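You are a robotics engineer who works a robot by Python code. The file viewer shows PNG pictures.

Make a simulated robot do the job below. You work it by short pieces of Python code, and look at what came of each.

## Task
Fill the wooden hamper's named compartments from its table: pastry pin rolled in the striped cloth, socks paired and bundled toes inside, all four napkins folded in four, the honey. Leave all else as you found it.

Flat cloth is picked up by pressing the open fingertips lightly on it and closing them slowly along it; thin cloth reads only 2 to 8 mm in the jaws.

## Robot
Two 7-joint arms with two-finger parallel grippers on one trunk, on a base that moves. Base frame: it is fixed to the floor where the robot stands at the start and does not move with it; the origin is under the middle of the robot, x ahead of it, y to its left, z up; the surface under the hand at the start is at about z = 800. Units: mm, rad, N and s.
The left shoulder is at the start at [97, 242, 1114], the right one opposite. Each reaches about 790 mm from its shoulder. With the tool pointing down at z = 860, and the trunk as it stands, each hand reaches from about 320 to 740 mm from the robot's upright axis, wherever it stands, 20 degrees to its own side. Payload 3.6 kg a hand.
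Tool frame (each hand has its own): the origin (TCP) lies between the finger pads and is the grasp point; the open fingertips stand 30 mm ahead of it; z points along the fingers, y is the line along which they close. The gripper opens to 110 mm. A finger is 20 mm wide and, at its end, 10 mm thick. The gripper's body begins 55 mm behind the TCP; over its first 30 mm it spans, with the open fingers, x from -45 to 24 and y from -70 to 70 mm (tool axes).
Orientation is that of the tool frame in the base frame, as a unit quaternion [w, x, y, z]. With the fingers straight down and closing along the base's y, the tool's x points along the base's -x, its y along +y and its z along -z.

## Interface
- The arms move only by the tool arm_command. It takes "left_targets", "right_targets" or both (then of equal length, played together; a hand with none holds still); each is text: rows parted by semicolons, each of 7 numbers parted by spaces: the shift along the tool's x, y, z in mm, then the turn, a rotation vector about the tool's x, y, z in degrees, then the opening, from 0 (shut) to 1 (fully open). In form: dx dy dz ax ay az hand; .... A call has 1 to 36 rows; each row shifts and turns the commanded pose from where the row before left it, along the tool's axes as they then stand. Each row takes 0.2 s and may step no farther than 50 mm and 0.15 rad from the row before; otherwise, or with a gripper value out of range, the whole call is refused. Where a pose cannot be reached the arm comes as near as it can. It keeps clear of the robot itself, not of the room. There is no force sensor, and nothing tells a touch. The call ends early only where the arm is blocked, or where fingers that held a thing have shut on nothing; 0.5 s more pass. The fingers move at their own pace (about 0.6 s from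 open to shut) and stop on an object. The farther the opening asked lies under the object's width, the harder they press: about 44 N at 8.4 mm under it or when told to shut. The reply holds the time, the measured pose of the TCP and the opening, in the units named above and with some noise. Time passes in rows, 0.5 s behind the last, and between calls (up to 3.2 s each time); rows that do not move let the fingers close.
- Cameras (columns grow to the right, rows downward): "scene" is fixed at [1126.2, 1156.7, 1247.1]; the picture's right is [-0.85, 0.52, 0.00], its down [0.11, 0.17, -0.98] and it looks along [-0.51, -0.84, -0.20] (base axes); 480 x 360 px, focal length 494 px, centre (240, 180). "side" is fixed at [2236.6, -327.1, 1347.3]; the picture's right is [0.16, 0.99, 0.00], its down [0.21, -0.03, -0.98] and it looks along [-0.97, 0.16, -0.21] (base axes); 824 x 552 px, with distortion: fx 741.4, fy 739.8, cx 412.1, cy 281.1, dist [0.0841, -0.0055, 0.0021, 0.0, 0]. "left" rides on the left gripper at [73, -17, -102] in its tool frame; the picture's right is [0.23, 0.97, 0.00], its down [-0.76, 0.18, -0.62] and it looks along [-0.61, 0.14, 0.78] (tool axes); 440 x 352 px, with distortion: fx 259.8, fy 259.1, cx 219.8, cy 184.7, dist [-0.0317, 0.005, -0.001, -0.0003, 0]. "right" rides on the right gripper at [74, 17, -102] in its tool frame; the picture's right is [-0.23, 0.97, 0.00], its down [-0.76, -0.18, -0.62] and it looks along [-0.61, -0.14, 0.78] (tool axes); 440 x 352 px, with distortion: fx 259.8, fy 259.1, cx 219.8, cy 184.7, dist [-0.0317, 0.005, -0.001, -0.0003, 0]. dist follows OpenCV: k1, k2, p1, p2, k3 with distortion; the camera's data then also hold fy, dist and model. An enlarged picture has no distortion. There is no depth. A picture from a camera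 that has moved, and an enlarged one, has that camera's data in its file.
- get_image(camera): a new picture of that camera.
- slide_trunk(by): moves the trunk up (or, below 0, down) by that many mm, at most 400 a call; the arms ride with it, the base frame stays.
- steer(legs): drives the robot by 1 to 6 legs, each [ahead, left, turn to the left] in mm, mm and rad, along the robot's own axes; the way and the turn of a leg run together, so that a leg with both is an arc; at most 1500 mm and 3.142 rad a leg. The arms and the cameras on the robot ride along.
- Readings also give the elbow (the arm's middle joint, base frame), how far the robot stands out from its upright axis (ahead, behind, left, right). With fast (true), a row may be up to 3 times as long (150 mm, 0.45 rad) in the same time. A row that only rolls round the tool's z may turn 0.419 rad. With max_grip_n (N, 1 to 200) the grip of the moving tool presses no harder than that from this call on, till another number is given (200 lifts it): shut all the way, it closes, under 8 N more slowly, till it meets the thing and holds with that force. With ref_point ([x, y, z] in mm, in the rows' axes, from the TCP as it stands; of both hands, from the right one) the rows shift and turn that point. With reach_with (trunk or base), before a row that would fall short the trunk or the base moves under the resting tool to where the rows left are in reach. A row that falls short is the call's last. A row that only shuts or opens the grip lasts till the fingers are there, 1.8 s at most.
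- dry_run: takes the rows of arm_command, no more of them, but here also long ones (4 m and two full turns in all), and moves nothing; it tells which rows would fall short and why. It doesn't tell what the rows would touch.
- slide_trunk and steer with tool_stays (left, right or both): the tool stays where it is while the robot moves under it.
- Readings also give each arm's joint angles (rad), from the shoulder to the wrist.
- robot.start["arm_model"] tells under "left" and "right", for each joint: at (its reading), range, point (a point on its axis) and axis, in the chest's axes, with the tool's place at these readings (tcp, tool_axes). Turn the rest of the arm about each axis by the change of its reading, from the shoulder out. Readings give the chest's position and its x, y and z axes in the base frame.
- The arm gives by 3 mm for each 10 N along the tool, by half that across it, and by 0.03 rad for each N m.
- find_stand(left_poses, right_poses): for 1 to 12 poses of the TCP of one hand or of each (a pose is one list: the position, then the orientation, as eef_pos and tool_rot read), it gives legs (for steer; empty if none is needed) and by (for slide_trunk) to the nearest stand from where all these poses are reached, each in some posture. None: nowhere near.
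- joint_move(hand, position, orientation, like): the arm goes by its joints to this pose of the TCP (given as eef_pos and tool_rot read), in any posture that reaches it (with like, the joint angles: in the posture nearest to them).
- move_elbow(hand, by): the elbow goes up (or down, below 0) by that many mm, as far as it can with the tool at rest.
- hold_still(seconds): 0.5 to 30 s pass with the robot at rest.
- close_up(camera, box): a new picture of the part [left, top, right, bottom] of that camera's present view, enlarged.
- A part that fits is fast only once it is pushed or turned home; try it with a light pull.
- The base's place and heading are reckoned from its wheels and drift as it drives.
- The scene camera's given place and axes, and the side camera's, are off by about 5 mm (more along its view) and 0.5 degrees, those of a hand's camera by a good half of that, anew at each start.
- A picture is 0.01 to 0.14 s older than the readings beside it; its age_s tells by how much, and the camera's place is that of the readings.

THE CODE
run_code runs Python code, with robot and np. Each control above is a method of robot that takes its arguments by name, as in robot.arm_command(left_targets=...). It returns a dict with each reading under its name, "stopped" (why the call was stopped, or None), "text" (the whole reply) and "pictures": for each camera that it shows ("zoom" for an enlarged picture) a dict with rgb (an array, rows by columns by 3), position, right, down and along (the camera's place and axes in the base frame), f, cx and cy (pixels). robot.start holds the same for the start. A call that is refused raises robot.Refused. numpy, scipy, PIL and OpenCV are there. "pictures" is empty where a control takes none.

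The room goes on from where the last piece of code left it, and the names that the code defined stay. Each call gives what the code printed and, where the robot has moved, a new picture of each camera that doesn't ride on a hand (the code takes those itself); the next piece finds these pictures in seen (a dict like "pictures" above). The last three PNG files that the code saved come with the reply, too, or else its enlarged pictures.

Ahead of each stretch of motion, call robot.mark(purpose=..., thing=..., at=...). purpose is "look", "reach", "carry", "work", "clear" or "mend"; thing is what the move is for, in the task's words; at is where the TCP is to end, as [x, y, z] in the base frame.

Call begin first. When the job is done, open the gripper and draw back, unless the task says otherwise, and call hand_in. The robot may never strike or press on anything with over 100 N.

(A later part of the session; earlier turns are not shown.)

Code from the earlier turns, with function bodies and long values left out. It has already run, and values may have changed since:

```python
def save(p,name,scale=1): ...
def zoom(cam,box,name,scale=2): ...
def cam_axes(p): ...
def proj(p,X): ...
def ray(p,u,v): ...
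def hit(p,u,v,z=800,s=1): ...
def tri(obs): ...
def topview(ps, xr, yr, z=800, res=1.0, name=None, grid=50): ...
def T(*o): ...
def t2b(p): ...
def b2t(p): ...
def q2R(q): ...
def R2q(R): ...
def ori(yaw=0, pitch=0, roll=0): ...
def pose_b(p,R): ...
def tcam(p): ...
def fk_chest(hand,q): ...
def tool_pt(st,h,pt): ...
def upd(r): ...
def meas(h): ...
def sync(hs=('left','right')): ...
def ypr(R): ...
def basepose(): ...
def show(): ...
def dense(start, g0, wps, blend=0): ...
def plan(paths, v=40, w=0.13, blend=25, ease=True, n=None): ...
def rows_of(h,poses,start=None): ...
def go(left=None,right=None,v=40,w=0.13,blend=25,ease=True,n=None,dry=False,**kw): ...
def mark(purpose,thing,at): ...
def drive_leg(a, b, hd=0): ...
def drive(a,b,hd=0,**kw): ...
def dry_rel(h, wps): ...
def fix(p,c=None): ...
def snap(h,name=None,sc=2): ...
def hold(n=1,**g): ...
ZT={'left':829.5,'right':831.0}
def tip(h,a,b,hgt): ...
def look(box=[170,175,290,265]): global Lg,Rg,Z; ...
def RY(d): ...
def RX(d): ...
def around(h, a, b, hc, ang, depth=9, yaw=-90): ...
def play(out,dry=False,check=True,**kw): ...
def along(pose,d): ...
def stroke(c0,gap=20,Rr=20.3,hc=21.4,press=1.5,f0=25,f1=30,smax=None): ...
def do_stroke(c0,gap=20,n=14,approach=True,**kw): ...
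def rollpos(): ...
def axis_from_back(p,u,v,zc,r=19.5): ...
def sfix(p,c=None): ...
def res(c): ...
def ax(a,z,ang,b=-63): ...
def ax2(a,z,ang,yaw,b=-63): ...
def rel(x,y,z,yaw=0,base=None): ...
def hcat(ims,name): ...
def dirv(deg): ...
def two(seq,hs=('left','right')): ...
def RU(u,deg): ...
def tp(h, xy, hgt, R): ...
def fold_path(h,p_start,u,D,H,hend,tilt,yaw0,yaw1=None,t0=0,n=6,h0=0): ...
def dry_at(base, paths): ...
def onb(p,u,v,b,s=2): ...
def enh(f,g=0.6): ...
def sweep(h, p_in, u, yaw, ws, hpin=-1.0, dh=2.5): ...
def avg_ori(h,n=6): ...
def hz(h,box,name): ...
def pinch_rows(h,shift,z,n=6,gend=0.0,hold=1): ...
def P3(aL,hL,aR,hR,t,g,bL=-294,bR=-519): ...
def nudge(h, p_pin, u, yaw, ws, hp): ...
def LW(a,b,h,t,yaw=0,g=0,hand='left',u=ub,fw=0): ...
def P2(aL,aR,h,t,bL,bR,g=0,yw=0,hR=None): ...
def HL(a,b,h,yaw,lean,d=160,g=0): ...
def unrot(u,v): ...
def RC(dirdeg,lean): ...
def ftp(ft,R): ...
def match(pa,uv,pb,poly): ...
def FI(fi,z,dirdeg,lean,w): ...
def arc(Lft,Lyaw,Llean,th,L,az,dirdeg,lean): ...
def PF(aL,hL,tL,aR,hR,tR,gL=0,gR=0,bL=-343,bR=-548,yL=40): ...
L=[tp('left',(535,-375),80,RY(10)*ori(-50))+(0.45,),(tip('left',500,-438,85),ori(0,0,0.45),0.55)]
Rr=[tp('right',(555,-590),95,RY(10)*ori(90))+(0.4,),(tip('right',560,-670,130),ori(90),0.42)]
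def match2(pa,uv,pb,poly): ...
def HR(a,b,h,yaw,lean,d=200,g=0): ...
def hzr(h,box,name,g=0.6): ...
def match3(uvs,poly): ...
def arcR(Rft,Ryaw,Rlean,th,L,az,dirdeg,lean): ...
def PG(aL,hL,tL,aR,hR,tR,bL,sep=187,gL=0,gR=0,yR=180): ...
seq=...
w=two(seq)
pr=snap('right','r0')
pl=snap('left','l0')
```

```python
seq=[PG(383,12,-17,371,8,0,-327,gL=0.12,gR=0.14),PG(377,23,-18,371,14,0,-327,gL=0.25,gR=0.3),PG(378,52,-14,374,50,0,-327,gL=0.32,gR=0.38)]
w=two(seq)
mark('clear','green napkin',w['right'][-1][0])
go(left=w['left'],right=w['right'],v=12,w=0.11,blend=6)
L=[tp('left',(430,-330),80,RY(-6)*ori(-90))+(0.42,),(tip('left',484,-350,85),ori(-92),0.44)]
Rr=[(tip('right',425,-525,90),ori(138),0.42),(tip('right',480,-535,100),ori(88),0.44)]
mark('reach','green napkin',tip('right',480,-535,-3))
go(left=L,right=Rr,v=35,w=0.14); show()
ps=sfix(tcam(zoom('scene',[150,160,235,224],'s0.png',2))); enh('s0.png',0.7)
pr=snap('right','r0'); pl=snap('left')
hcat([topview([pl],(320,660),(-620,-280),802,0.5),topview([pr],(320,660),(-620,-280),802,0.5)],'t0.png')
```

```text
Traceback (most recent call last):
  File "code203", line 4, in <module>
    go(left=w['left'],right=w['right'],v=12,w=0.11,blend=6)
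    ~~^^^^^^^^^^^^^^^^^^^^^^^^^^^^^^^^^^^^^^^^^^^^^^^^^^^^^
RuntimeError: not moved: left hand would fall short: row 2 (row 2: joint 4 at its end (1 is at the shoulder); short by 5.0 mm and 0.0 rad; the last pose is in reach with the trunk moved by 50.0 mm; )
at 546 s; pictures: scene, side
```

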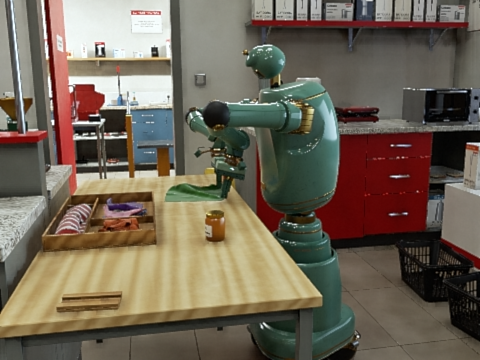

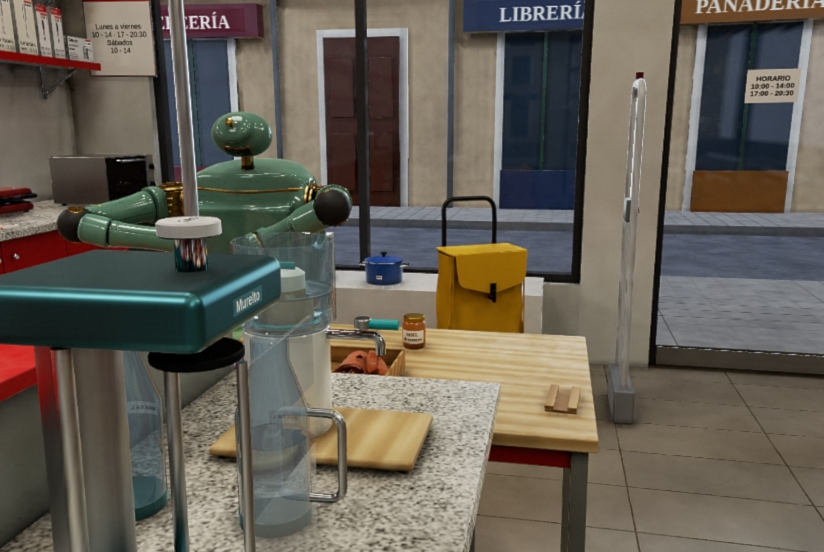

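```python
seq=[PG(382,12,-14,371,8,0,-327,gL=0.12,gR=0.14),PG(376,23,-10,371,14,0,-327,gL=0.25,gR=0.3),PG(377,52,-5,374,50,0,-327,gL=0.32,gR=0.38)]
w=two(seq)
mark('clear','green napkin',w['right'][-1][0])
go(left=w['left'],right=w['right'],v=12,w=0.11,blend=6)
L=[tp('left',(430,-330),80,RY(-2)*ori(-90))+(0.42,),(tip('left',484,-350,85),ori(-92),0.44)]
Rr=[(tip('right',425,-525,90),ori(138),0.42),(tip('right',480,-535,100),ori(88),0.44)]
mark('reach','green napkin',tip('right',480,-535,-3))
go(left=L,right=Rr,v=35,w=0.14); show()
ps=sfix(tcam(zoom('scene',[150,160,235,224],'s0.png',2))); enh('s0.png',0.7)
pr=snap('right','r0'); pl=snap('left')
hcat([topview([pl],(320,660),(-620,-280),802,0.5),topview([pr],(320,660),(-620,-280),802,0.5)],'t0.png')
```

```text
left [ 481.8 -350.3  913.8] [-92.2  -0.3   0.1] w 48.9 err [-2.2 -0.3 -0.7] 0.4 q [ 2.03  0.42 -1.87  1.96  2.16 -1.56  0.33] elb [ 426.  -77. 1176.]
right [ 479.1 -535.6  930.7] [88.   0.3 -0.2] w 48.9 err [-0.9 -0.6 -0.3] 0.3 q [ 1.72  0.61 -1.47  2.06 -2.26  2.02  2.39] elb [ 415. -818. 1099.]
t 550.6 base [ 4.34320e+01 -4.27923e+02  1.10000e-02] chest [ 121. -424. 1118.] stopped None
at 551 s; pictures: scene, side, s0.png, r0.png, t0.png
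```

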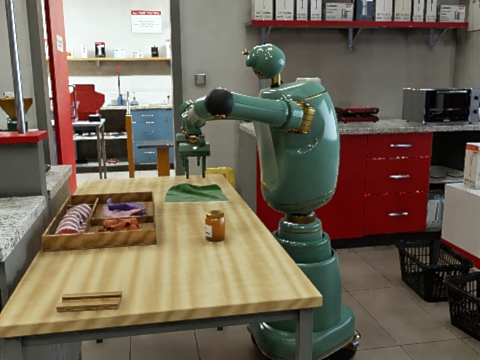

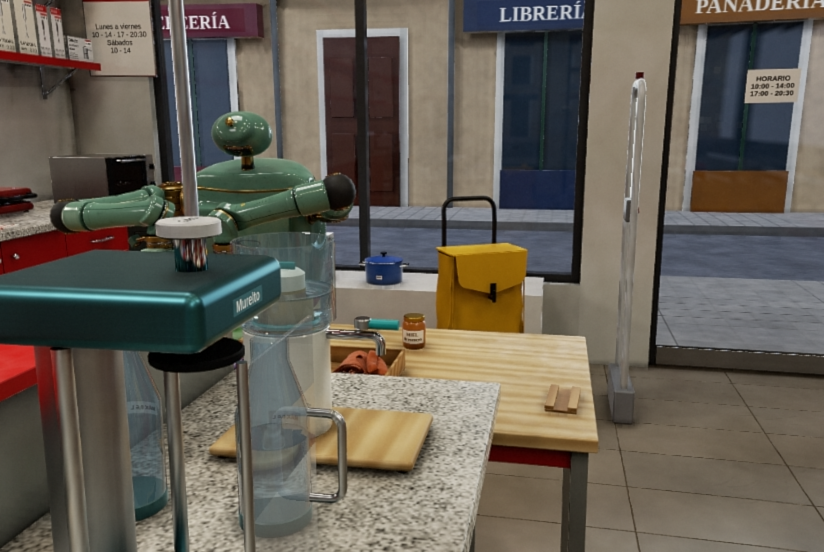

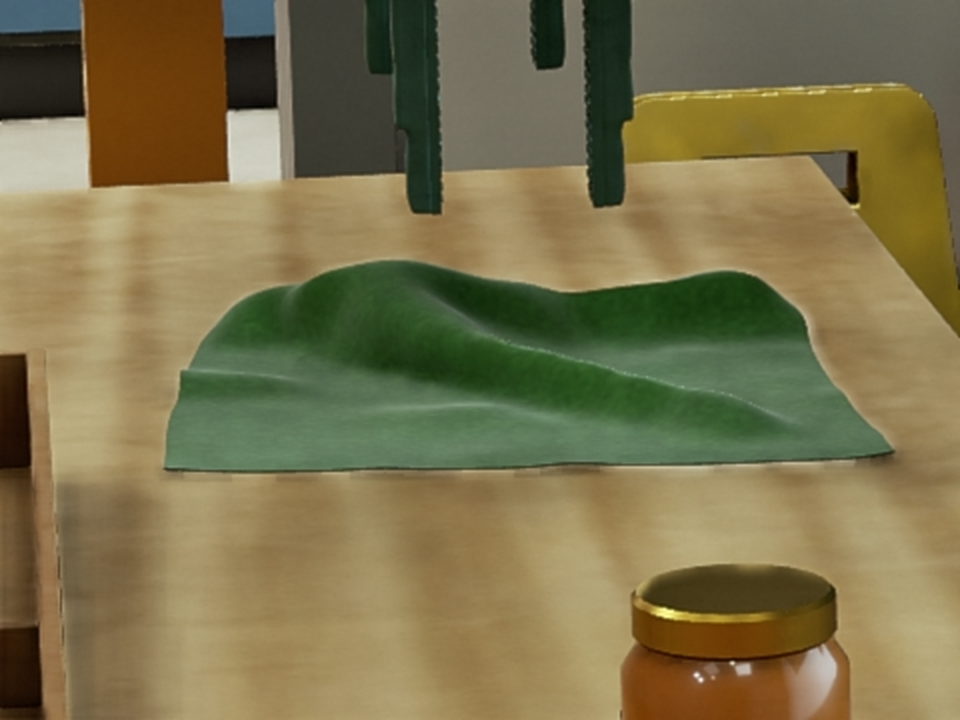

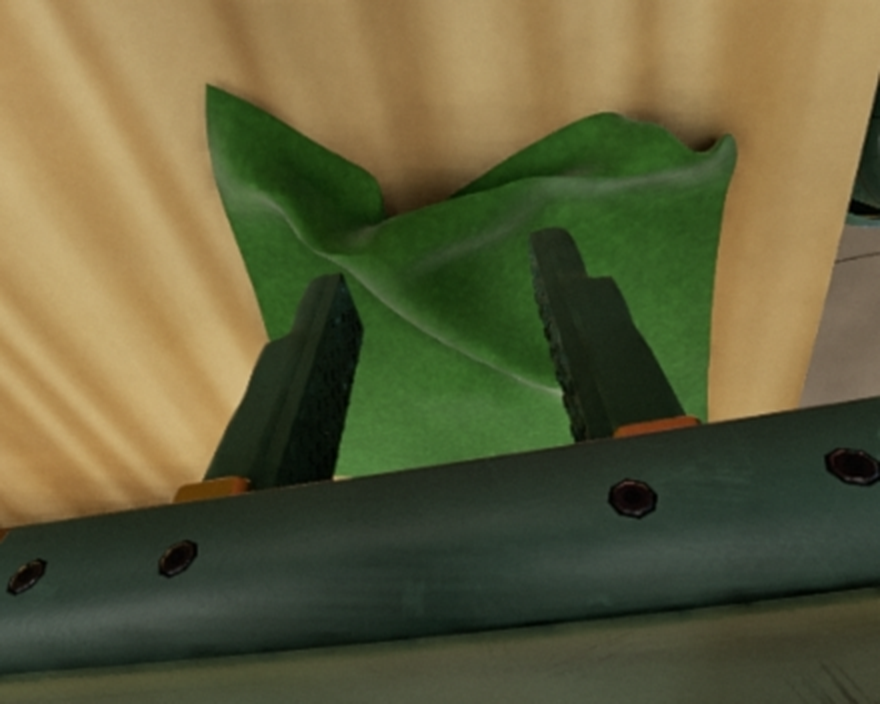

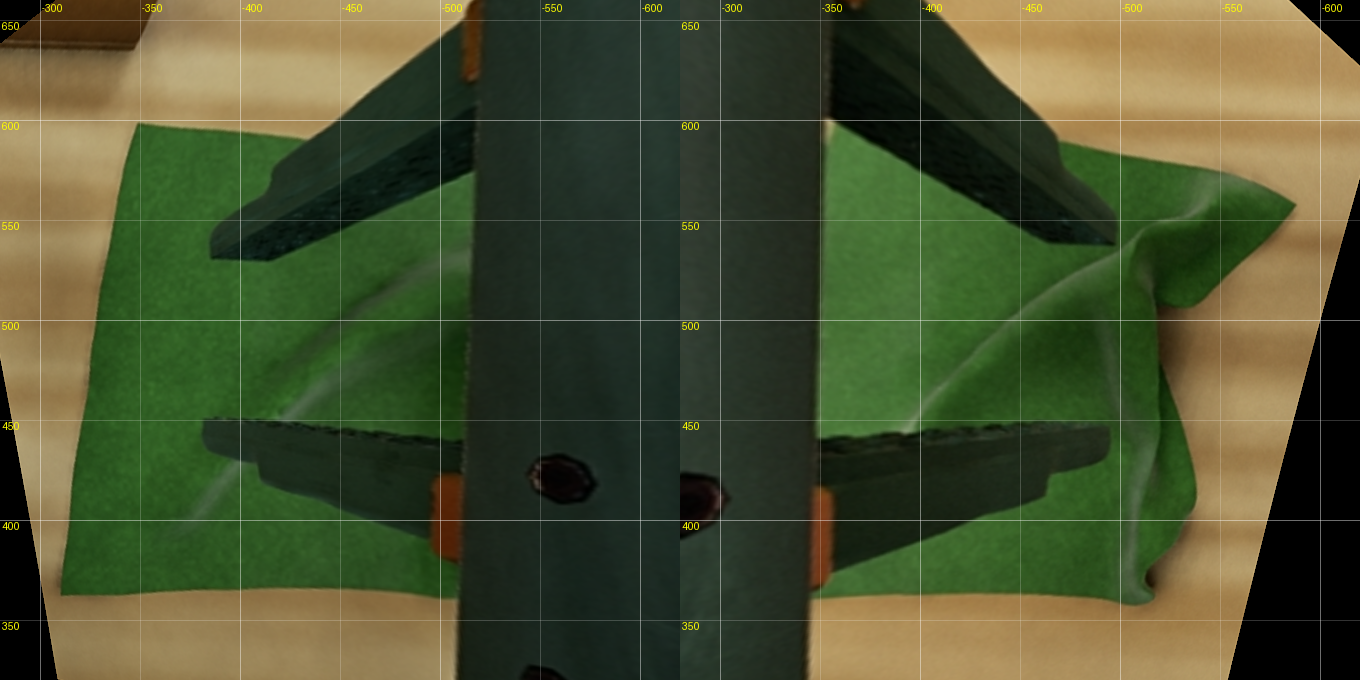

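```python
g1=hz('right',[180,25,390,193],'z1.png'); enh('z1.png',0.6)
g2=hz('right',[85,25,265,169],'z2.png'); enh('z2.png',0.6)
gs=sfix(tcam(zoom('scene',[163,176,231,206],'s1.png',2))); enh('s1.png',0.6)
```

```text
at 551 s; pictures: z1.png, z2.png, s1.png
```

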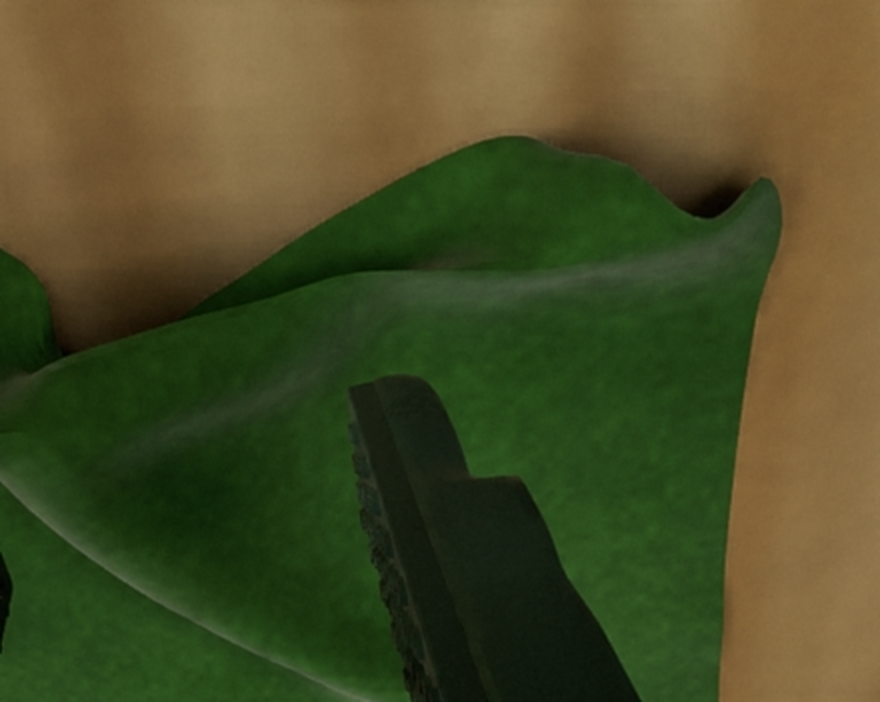

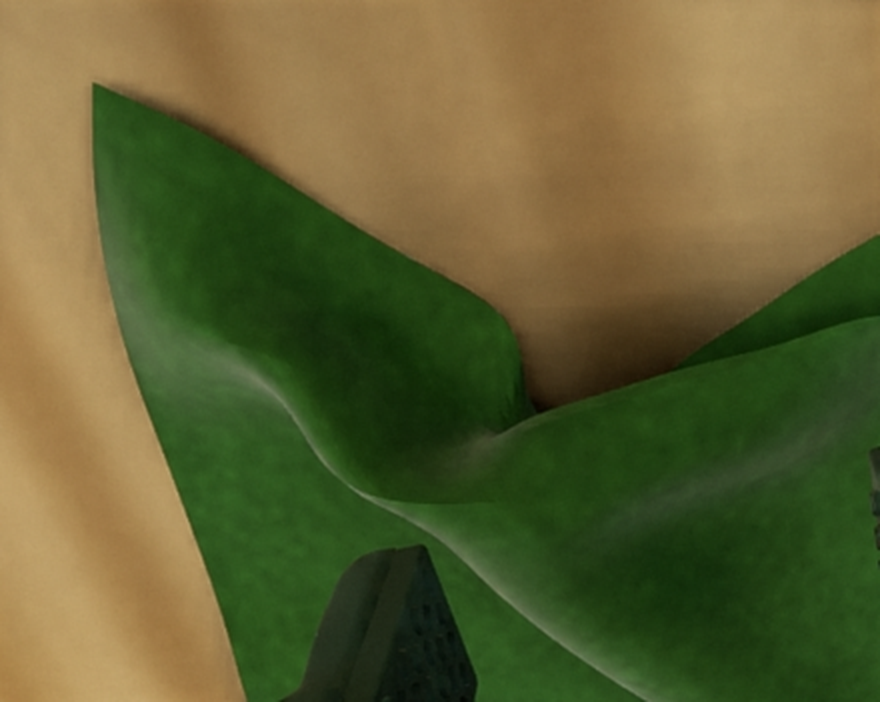

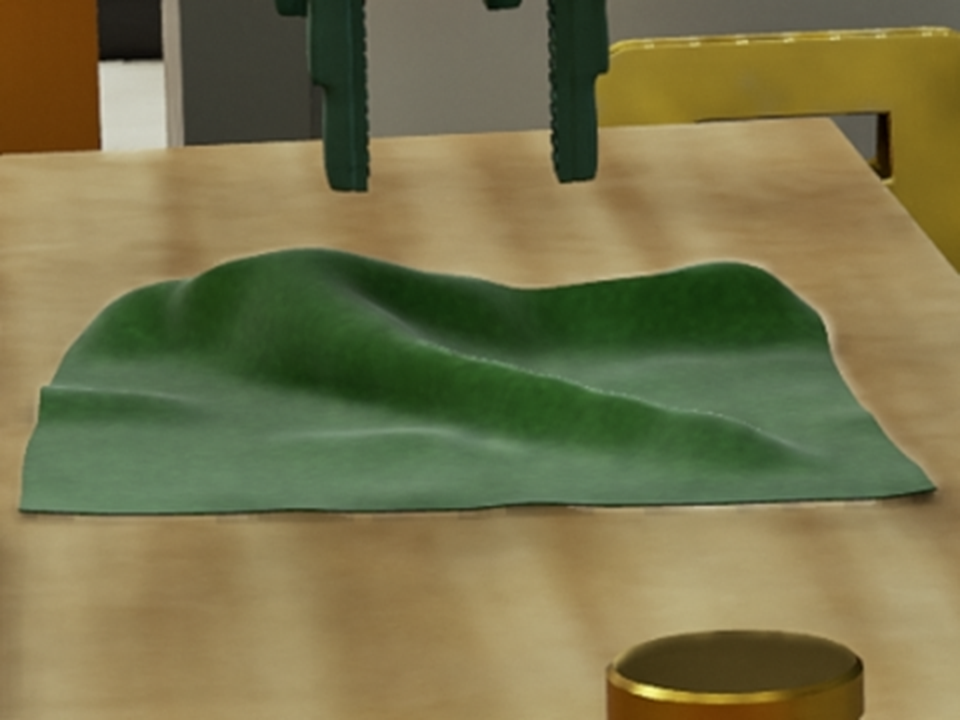

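```python
RL=ori(-99,0,0.35); RR=ori(58)
L=[(tip('left',560,-358,45),RL,0.4),(tip('left',566,-360,16),RL,0.4),(tip('left',566,-360,-3.2),RL,0.4)]
Rr=[(tip('right',536,-556,55),RR,0.39),(tip('right',540,-555,22),RR,0.39),(tip('right',540,-555,-2.6),RR,0.39)]
if go(left=L,right=Rr,v=24,blend=8,dry=True):
    mark('reach','green napkin',L[-1][0])
    go(left=L,right=Rr,v=24,blend=8); show()
    pr=snap('right','r0'); pl=snap('left','l0')
```

```text
8 rows: every row is in reach
left [ 564.4 -360.6  830.6] [-99.1  -0.4   0.2] w 42.7 err [-1.6 -0.6  4.3] 0.4 q [ 1.77  0.3  -1.85  1.53  2.   -1.53 -0.06] elb [ 442. -111. 1101.]
right [ 538.6 -554.8  832. ] [58.1  0.1 -0.1] w 42.9 err [-1.4  0.2  3.6] 0.2 q [ 1.48  0.59 -1.48  1.79 -2.44  1.88  2.72] elb [ 408. -812. 1035.]
t 552.6 base [ 4.35260e+01 -4.27889e+02  1.10000e-02] chest [ 119. -424. 1119.] stopped None
at 553 s; pictures: scene, side, r0.png, l0.png
```

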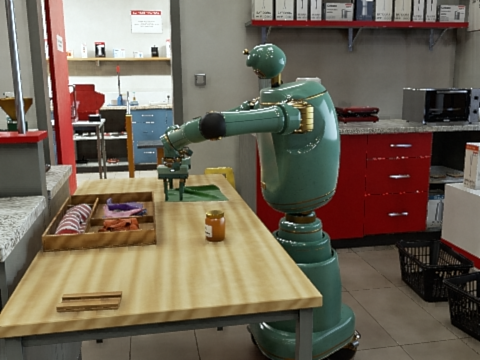

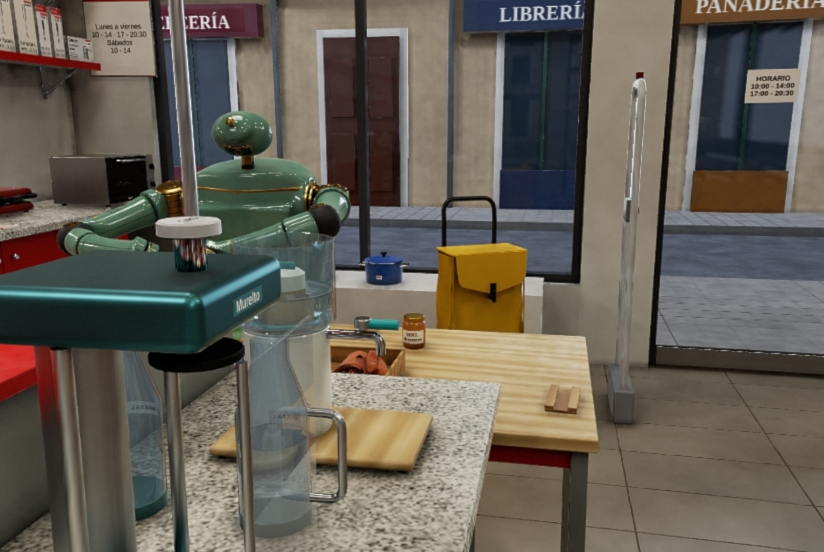

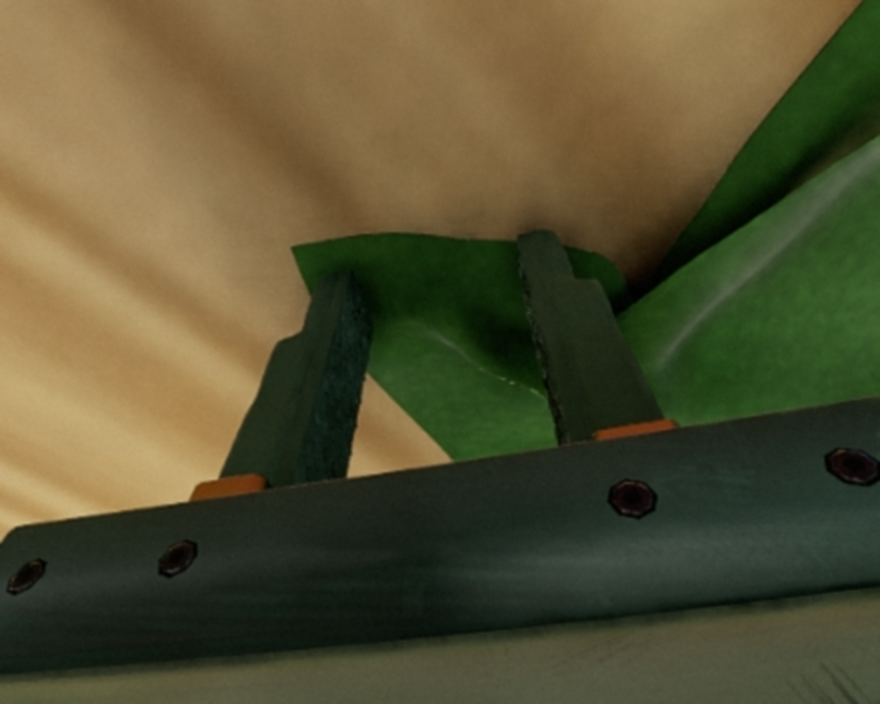

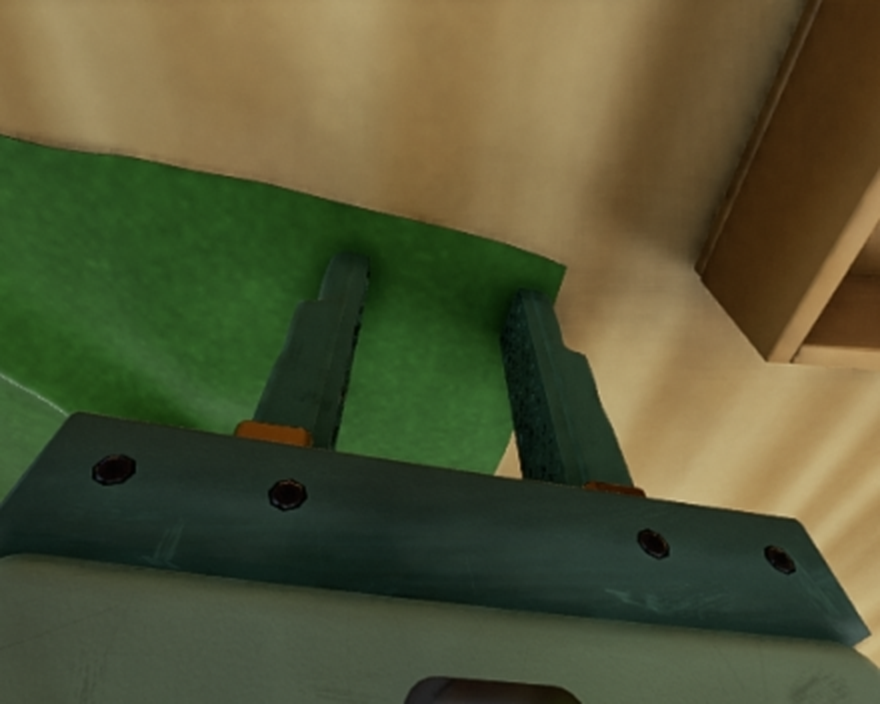

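```python
for h,pic,uvs in (('left',pl,[(566,267),(500,245),(270,184),(497,470)]),('right',pr,[(292,247),(400,233),(570,247),(370,375),(450,460)])):
    p,R=meas(h)[:2]
    print(h,[R.inv().apply(hit(pic,u,v,802,2)-p).round(1)[:2].tolist() for u,v in uvs])
play({'left':pinch_rows('left',(0,0),ZT['left']-3.2,n=8),'right':pinch_rows('right',(0,0),ZT['right']-2.9,n=8)}); show()
pr=snap('right','r0'); pl=snap('left','l0')
```

```text
left [[18.5, 31.6], [20.7, 11.7], [23.8, -49.7], [-67.8, 37.8]]
right [[18.1, -34.4], [15.5, -6.0], [2.0, 36.0], [-27.6, -27.7], [-71.7, -11.8]]
left [ 564.3 -361.2  830.6] [-99.1  -0.3   0.4] w 5.7 err [-1.7 -1.2  4.2] 0.3 q [ 1.77  0.3  -1.85  1.54  2.   -1.53 -0.06] elb [ 442. -111. 1101.]
right [ 539.2 -554.6  832.1] [57.8  0.3  0. ] w 2.2 err [-0.8  0.4  3.9] 0.4 q [ 1.48  0.59 -1.47  1.78 -2.44  1.88  2.73] elb [ 408. -812. 1034.]
t 560.8 base [ 4.34320e+01 -4.27923e+02  1.10000e-02] chest [ 119. -424. 1118.] stopped None
at 561 s; pictures: scene, side, r0.png, l0.png
```

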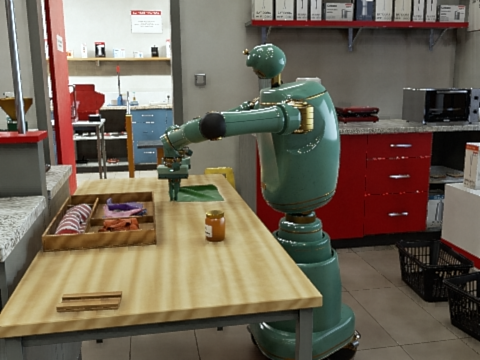

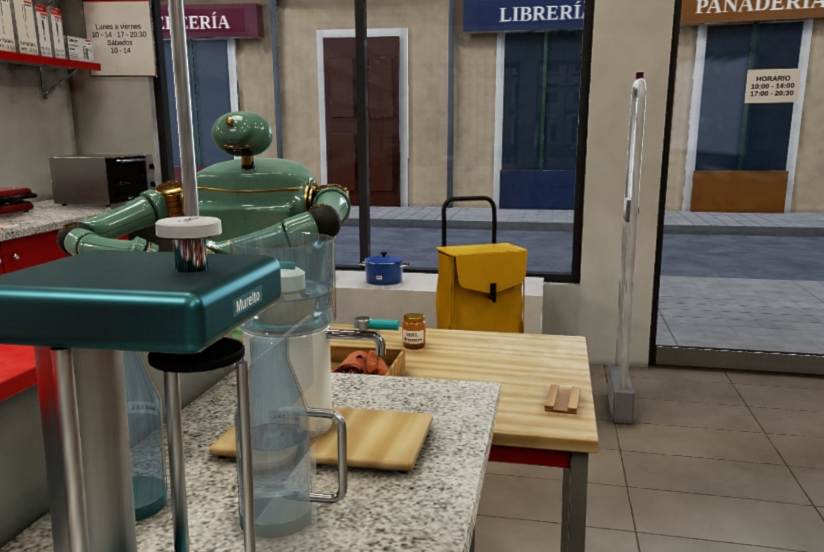

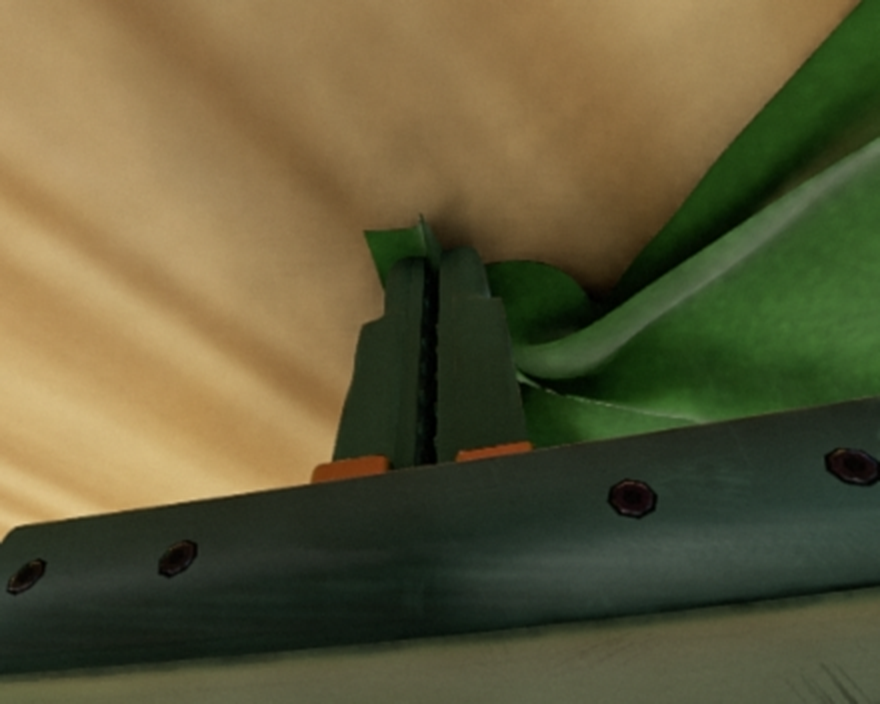

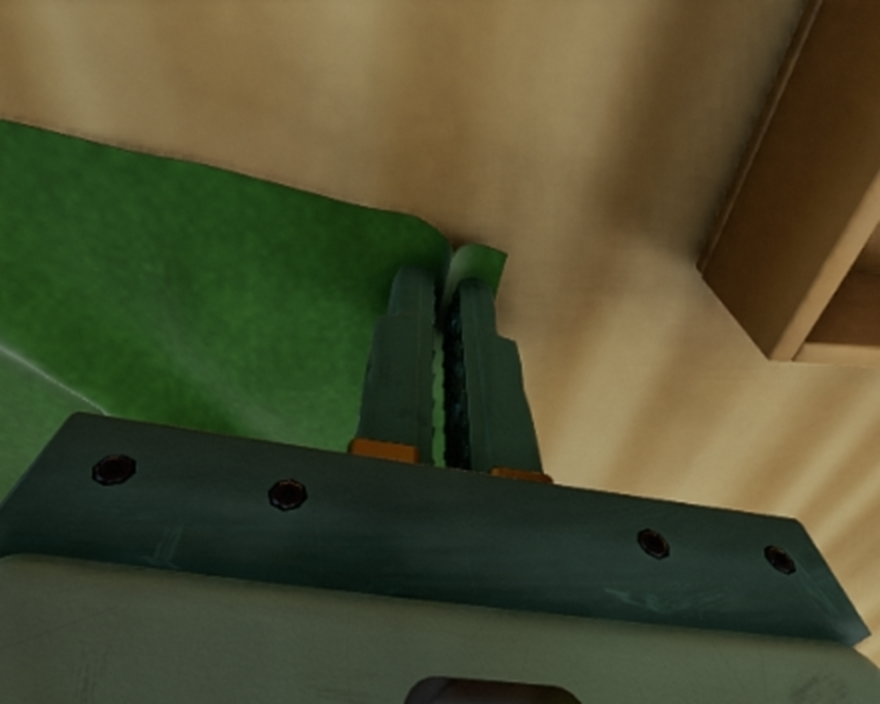

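```python
def PH(aL,aR,hL,hR,bL=-345,sep=203,t=0,yL=-90,yR=90,g=0):
    return tp('left',(aL,bL),hL,RY(t)*ori(yL))+(g,),tp('right',(aR,bL-sep),hR,RY(t)*ori(yR))+(g,)
seq=[PH(560,540,35,35,-357,198,yL=-97,yR=64),PH(540,532,120,120,-350,201,yL=-93,yR=78),PH(555,555,222,222,-345,203,yR=85)]
w=two(seq)
mark('work','green napkin',w['left'][-1][0])
go(left=w['left'],right=w['right'],v=24,w=0.1,blend=20); show()
```

```text
left [ 553.7 -346.2 1050.4] [-90.4  -0.1  -0.1] w 1.9 err [-1.3 -1.2 -1.1] 0.4 q [ 2.23  0.36 -1.77  1.57  2.58 -1.87  0.17] elb [ 411.  -94. 1238.]
right [ 553.6 -549.5 1052.6] [84.9  0.4  0. ] w 2.2 err [-1.4 -1.5 -0.4] 0.4 q [ 2.01  0.55 -1.46  1.68 -2.13  2.21  2.06] elb [ 418. -799. 1179.]
t 563.6 base [ 4.34320e+01 -4.27923e+02  1.10000e-02] chest [ 121. -424. 1118.] stopped None
at 564 s; pictures: scene, side
```

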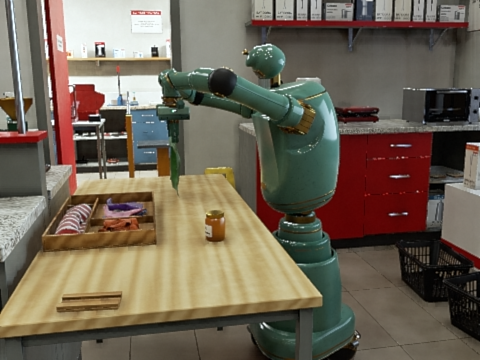

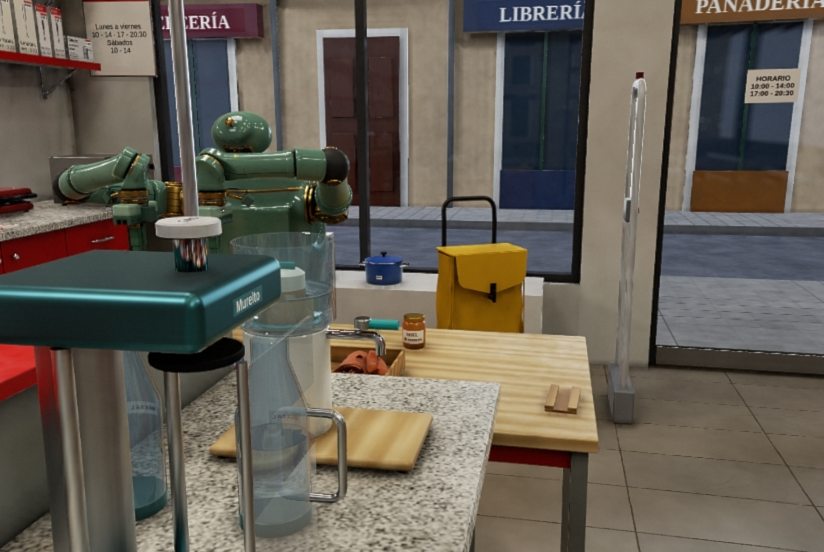

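```python
ps=sfix(tcam(zoom('scene',[118,125,228,207],'s0.png',2))); enh('s0.png',0.7)
pr=snap('right','r0'); pl=snap('left','l0'); show()
```

```text
left [ 553.7 -346.2 1050.4] [-90.4  -0.1  -0.1] w 1.9 err [-1.3 -1.2 -1.1] 0.4 q [ 2.23  0.36 -1.77  1.57  2.58 -1.87  0.17] elb [ 411.  -94. 1238.]
right [ 553.6 -549.5 1052.6] [84.9  0.4  0. ] w 2.2 err [-1.4 -1.5 -0.4] 0.4 q [ 2.01  0.55 -1.46  1.68 -2.13  2.21  2.06] elb [ 418. -799. 1179.]
t 563.6 base [ 4.34320e+01 -4.27923e+02  1.10000e-02] chest [ 121. -424. 1118.] stopped None
at 566 s; pictures: s0.png, r0.png, l0.png
```

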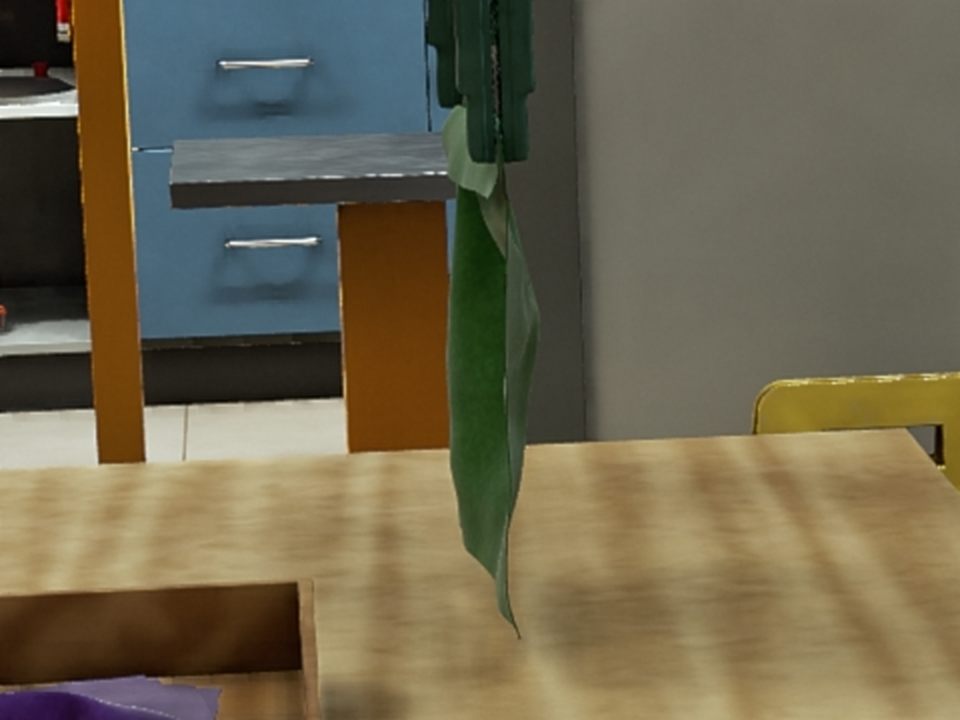

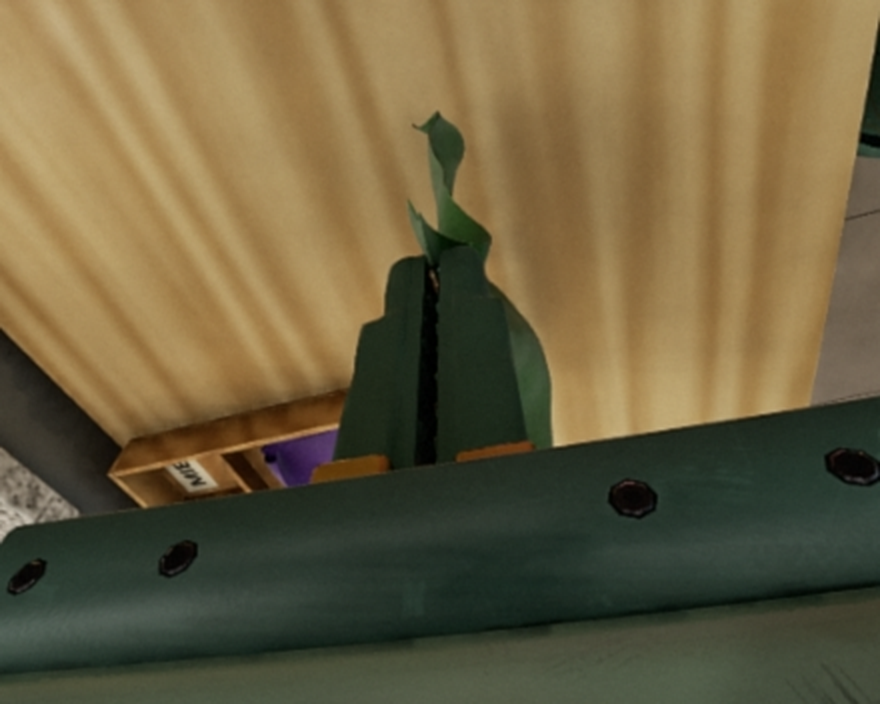

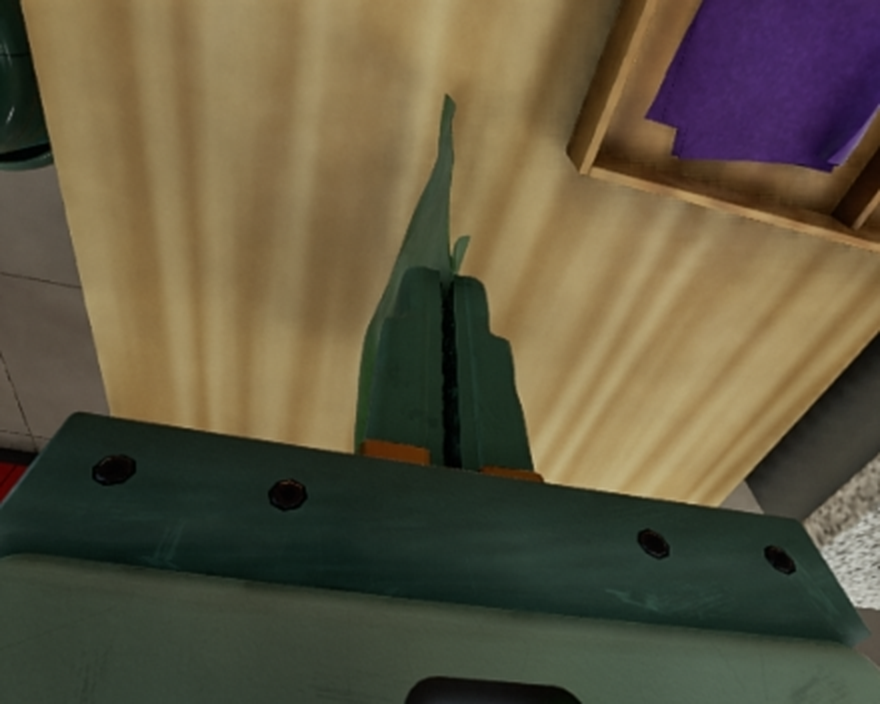

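```python
print('B',T((ps,520/2,639/2),(pl,445/2,95/2)))
print('tab L',T((ps,490/2,197/2),(pl,469/2,237/2)))
print('C?',T((ps,463/2,545/2),(pr,437/2,112/2)), T((ps,461/2,527/2),(pr,413/2,126/2)))
z=hz('right',[185,45,265,145],'z1.png'); enh('z1.png',0.6)
g2=sfix(tcam(zoom('scene',[160,175,188,200],'s1.png',2))); enh('s1.png',0.6)
g3=sfix(tcam(zoom('scene',[160,132,188,156],'s2.png',2))); enh('s2.png',0.6)
```

```text
B (array([ 553.4, -328.7,  818. ]), [array([1.4, 0.1]), array([0.9, 0.4])])
tab L (array([ 559.8, -330.4, 1009.2]), [array([1.6, 0.4]), array([2.1, 0.8])])
C? (array([ 561. , -545.7,  814.3]), [array([6.1, 0.3]), array([-4.7,  1.4])]) (array([ 568.8, -544.5,  823.9]), [array([-1.4,  0. ]), array([ 1.1, -0.3])])
at 566 s; pictures: z1.png, s1.png, s2.png
```

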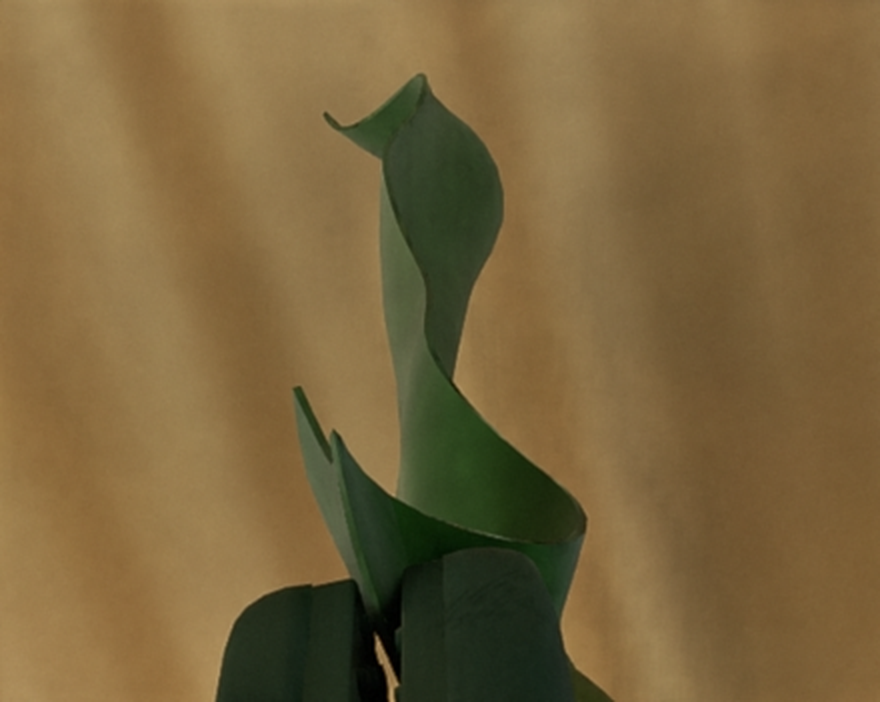

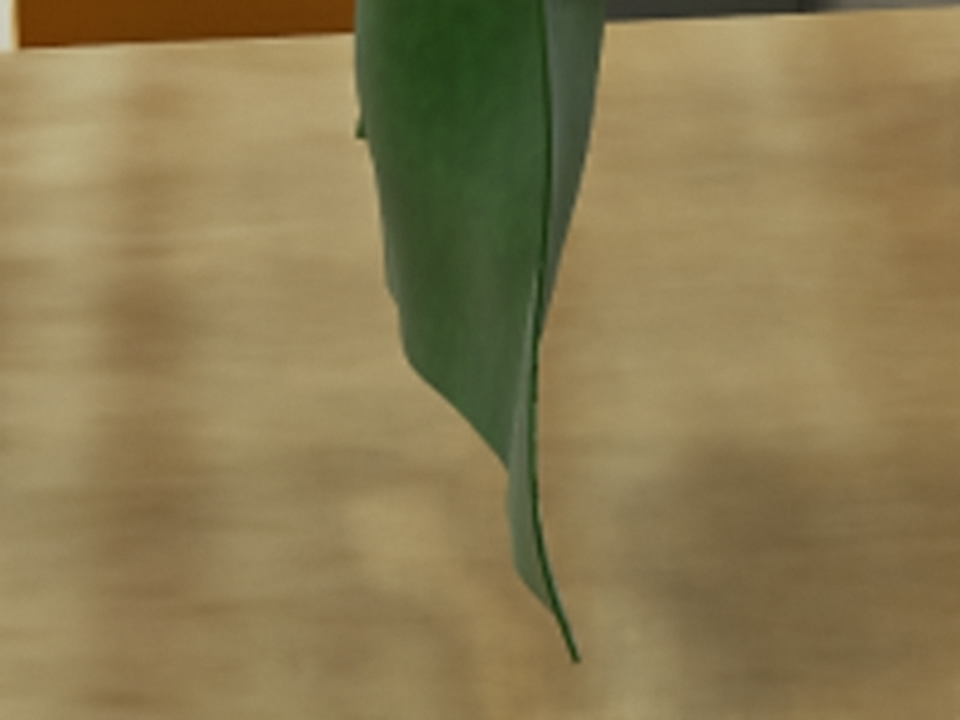

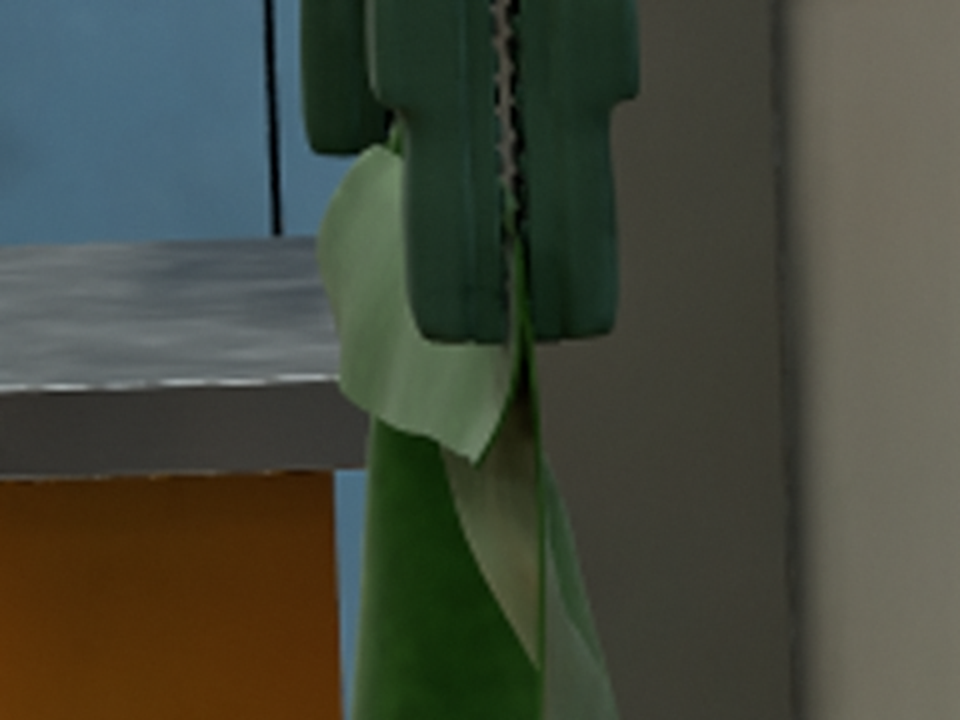

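```python
seq=[PH(570,570,212,214,yR=87),PH(556,556,188,190,yR=88),PH(452,452,86,88,yR=88)]
w=two(seq)
mark('work','green napkin',tip('left',530,-345,8))
go(left=w['left'],right=w['right'],v=20,w=0.1,blend=8); show()
ps=sfix(tcam(zoom('scene',[150,160,225,216],'s0.png',2))); enh('s0.png',0.7)
pr=snap('right'); pl=snap('left')
hcat([topview([pl],(400,640),(-480,-280),802,0.4,grid=20),topview([pr],(400,640),(-620,-420),802,0.4,grid=20)],'t0.png')
```

```text
left [ 449.7 -345.   914.6] [-90.4  -0.1   0.1] w 1.9 err [-2.3 -0.  -0.9] 0.4 q [ 2.06  0.45 -1.88  2.09  2.14 -1.53  0.44] elb [ 420.  -68. 1182.]
right [ 450.8 -548.8  918.7] [87.7  0.1 -0.1] w 2.2 err [-1.2 -0.8 -0.3] 0.3 q [ 1.69  0.67 -1.48  2.18 -2.28  2.01  2.46] elb [ 406. -834. 1090.]
t 568.6 base [ 4.34320e+01 -4.27923e+02  1.10000e-02] chest [ 121. -424. 1117.] stopped None
at 569 s; pictures: scene, side, s0.png, t0.png
```

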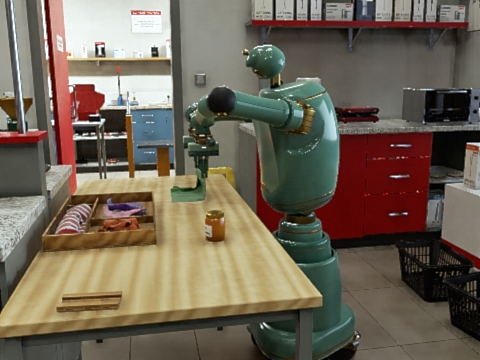

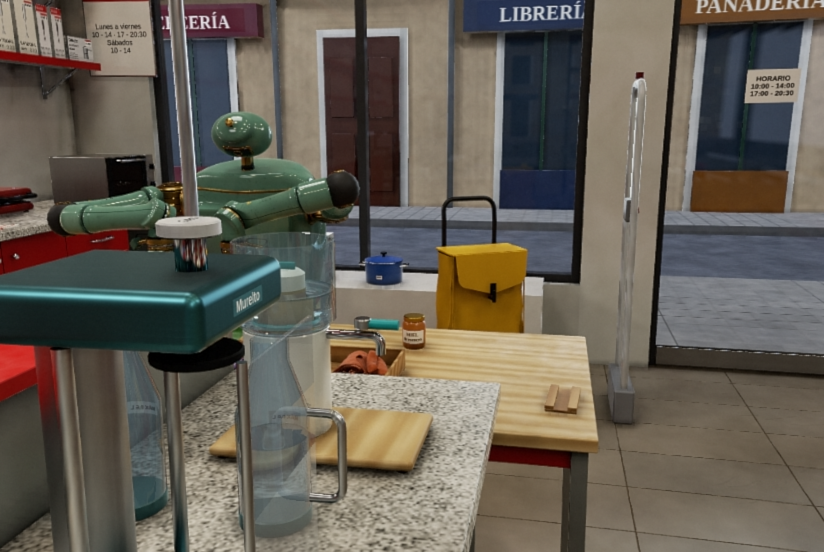

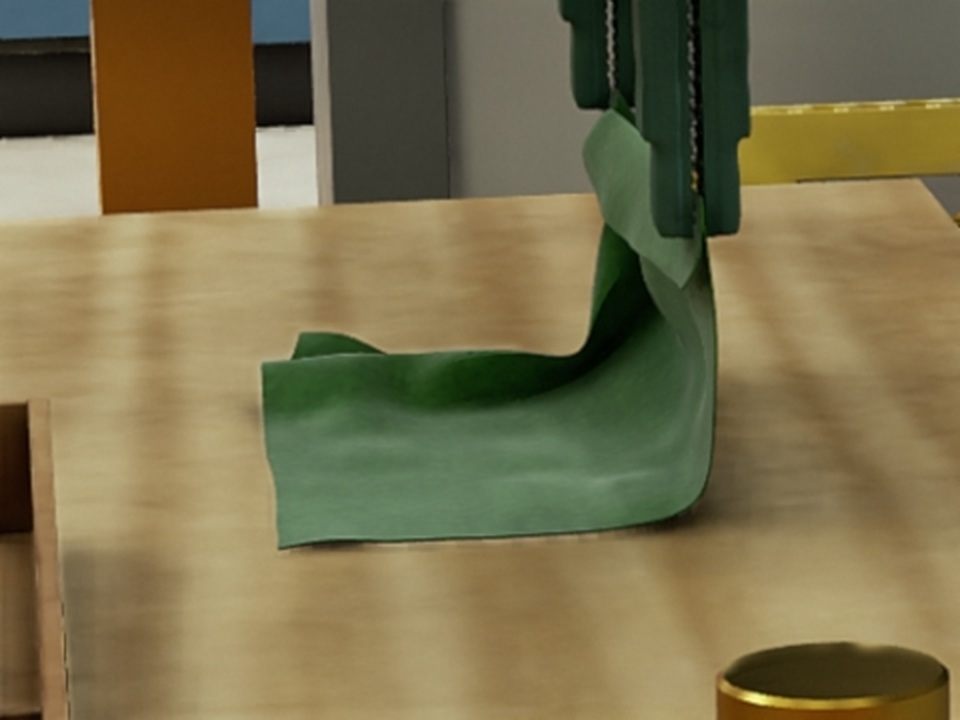

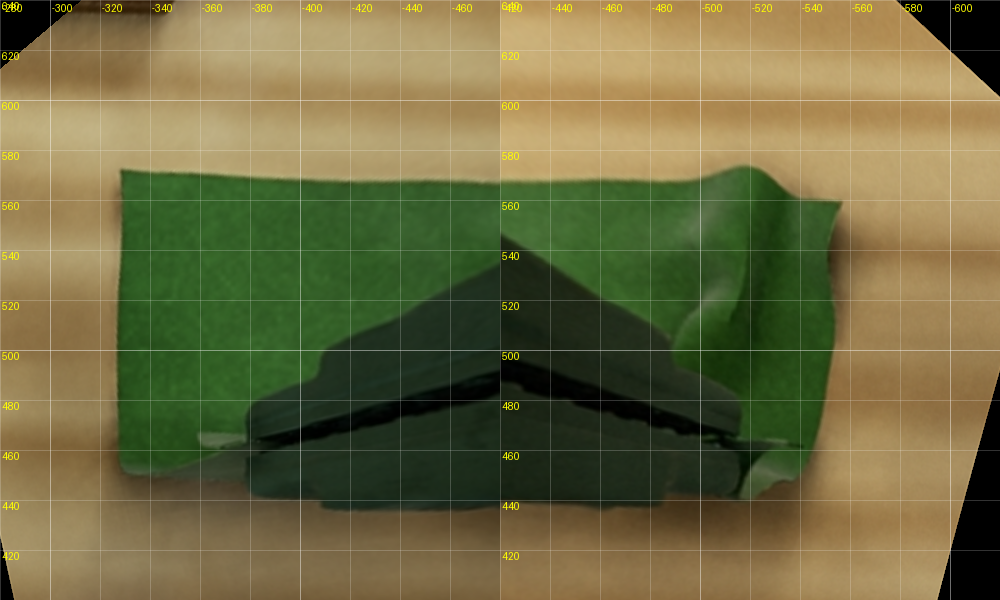

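```python
seq=[PH(496,494,63,64,t=-7,yR=88),PH(529,525,27,28,t=-14,yR=88),PH(533,528,7,8,t=-9,yR=88)]
w=two(seq)
go(left=w['left'],right=w['right'],v=16,w=0.1,blend=10); show()
ps=sfix(tcam(zoom('scene',[158,172,214,214],'s0.png',2))); enh('s0.png',0.7)
pr=snap('right','r0'); pl=snap('left','l0')
```

```text
left [ 525.7 -345.   834.4] [-90.3  -0.1   9.1] w 1.9 err [-2.6 -0.  -1.7] 0.3 q [ 1.85  0.41 -1.94  1.87  1.77 -1.44  0.34] elb [ 433.  -79. 1121.]
right [ 521.9 -548.3  838. ] [87.9  0.9 -9.2] w 2.2 err [-1.4 -0.3 -0.6] 0.6 q [ 1.55  0.64 -1.57  1.99 -2.52  1.78  2.43] elb [ 405. -825. 1049.]
t 571.1 base [ 4.34320e+01 -4.27923e+02  1.10000e-02] chest [ 121. -424. 1117.] stopped None
at 571 s; pictures: scene, side, s0.png, r0.png, l0.png
```

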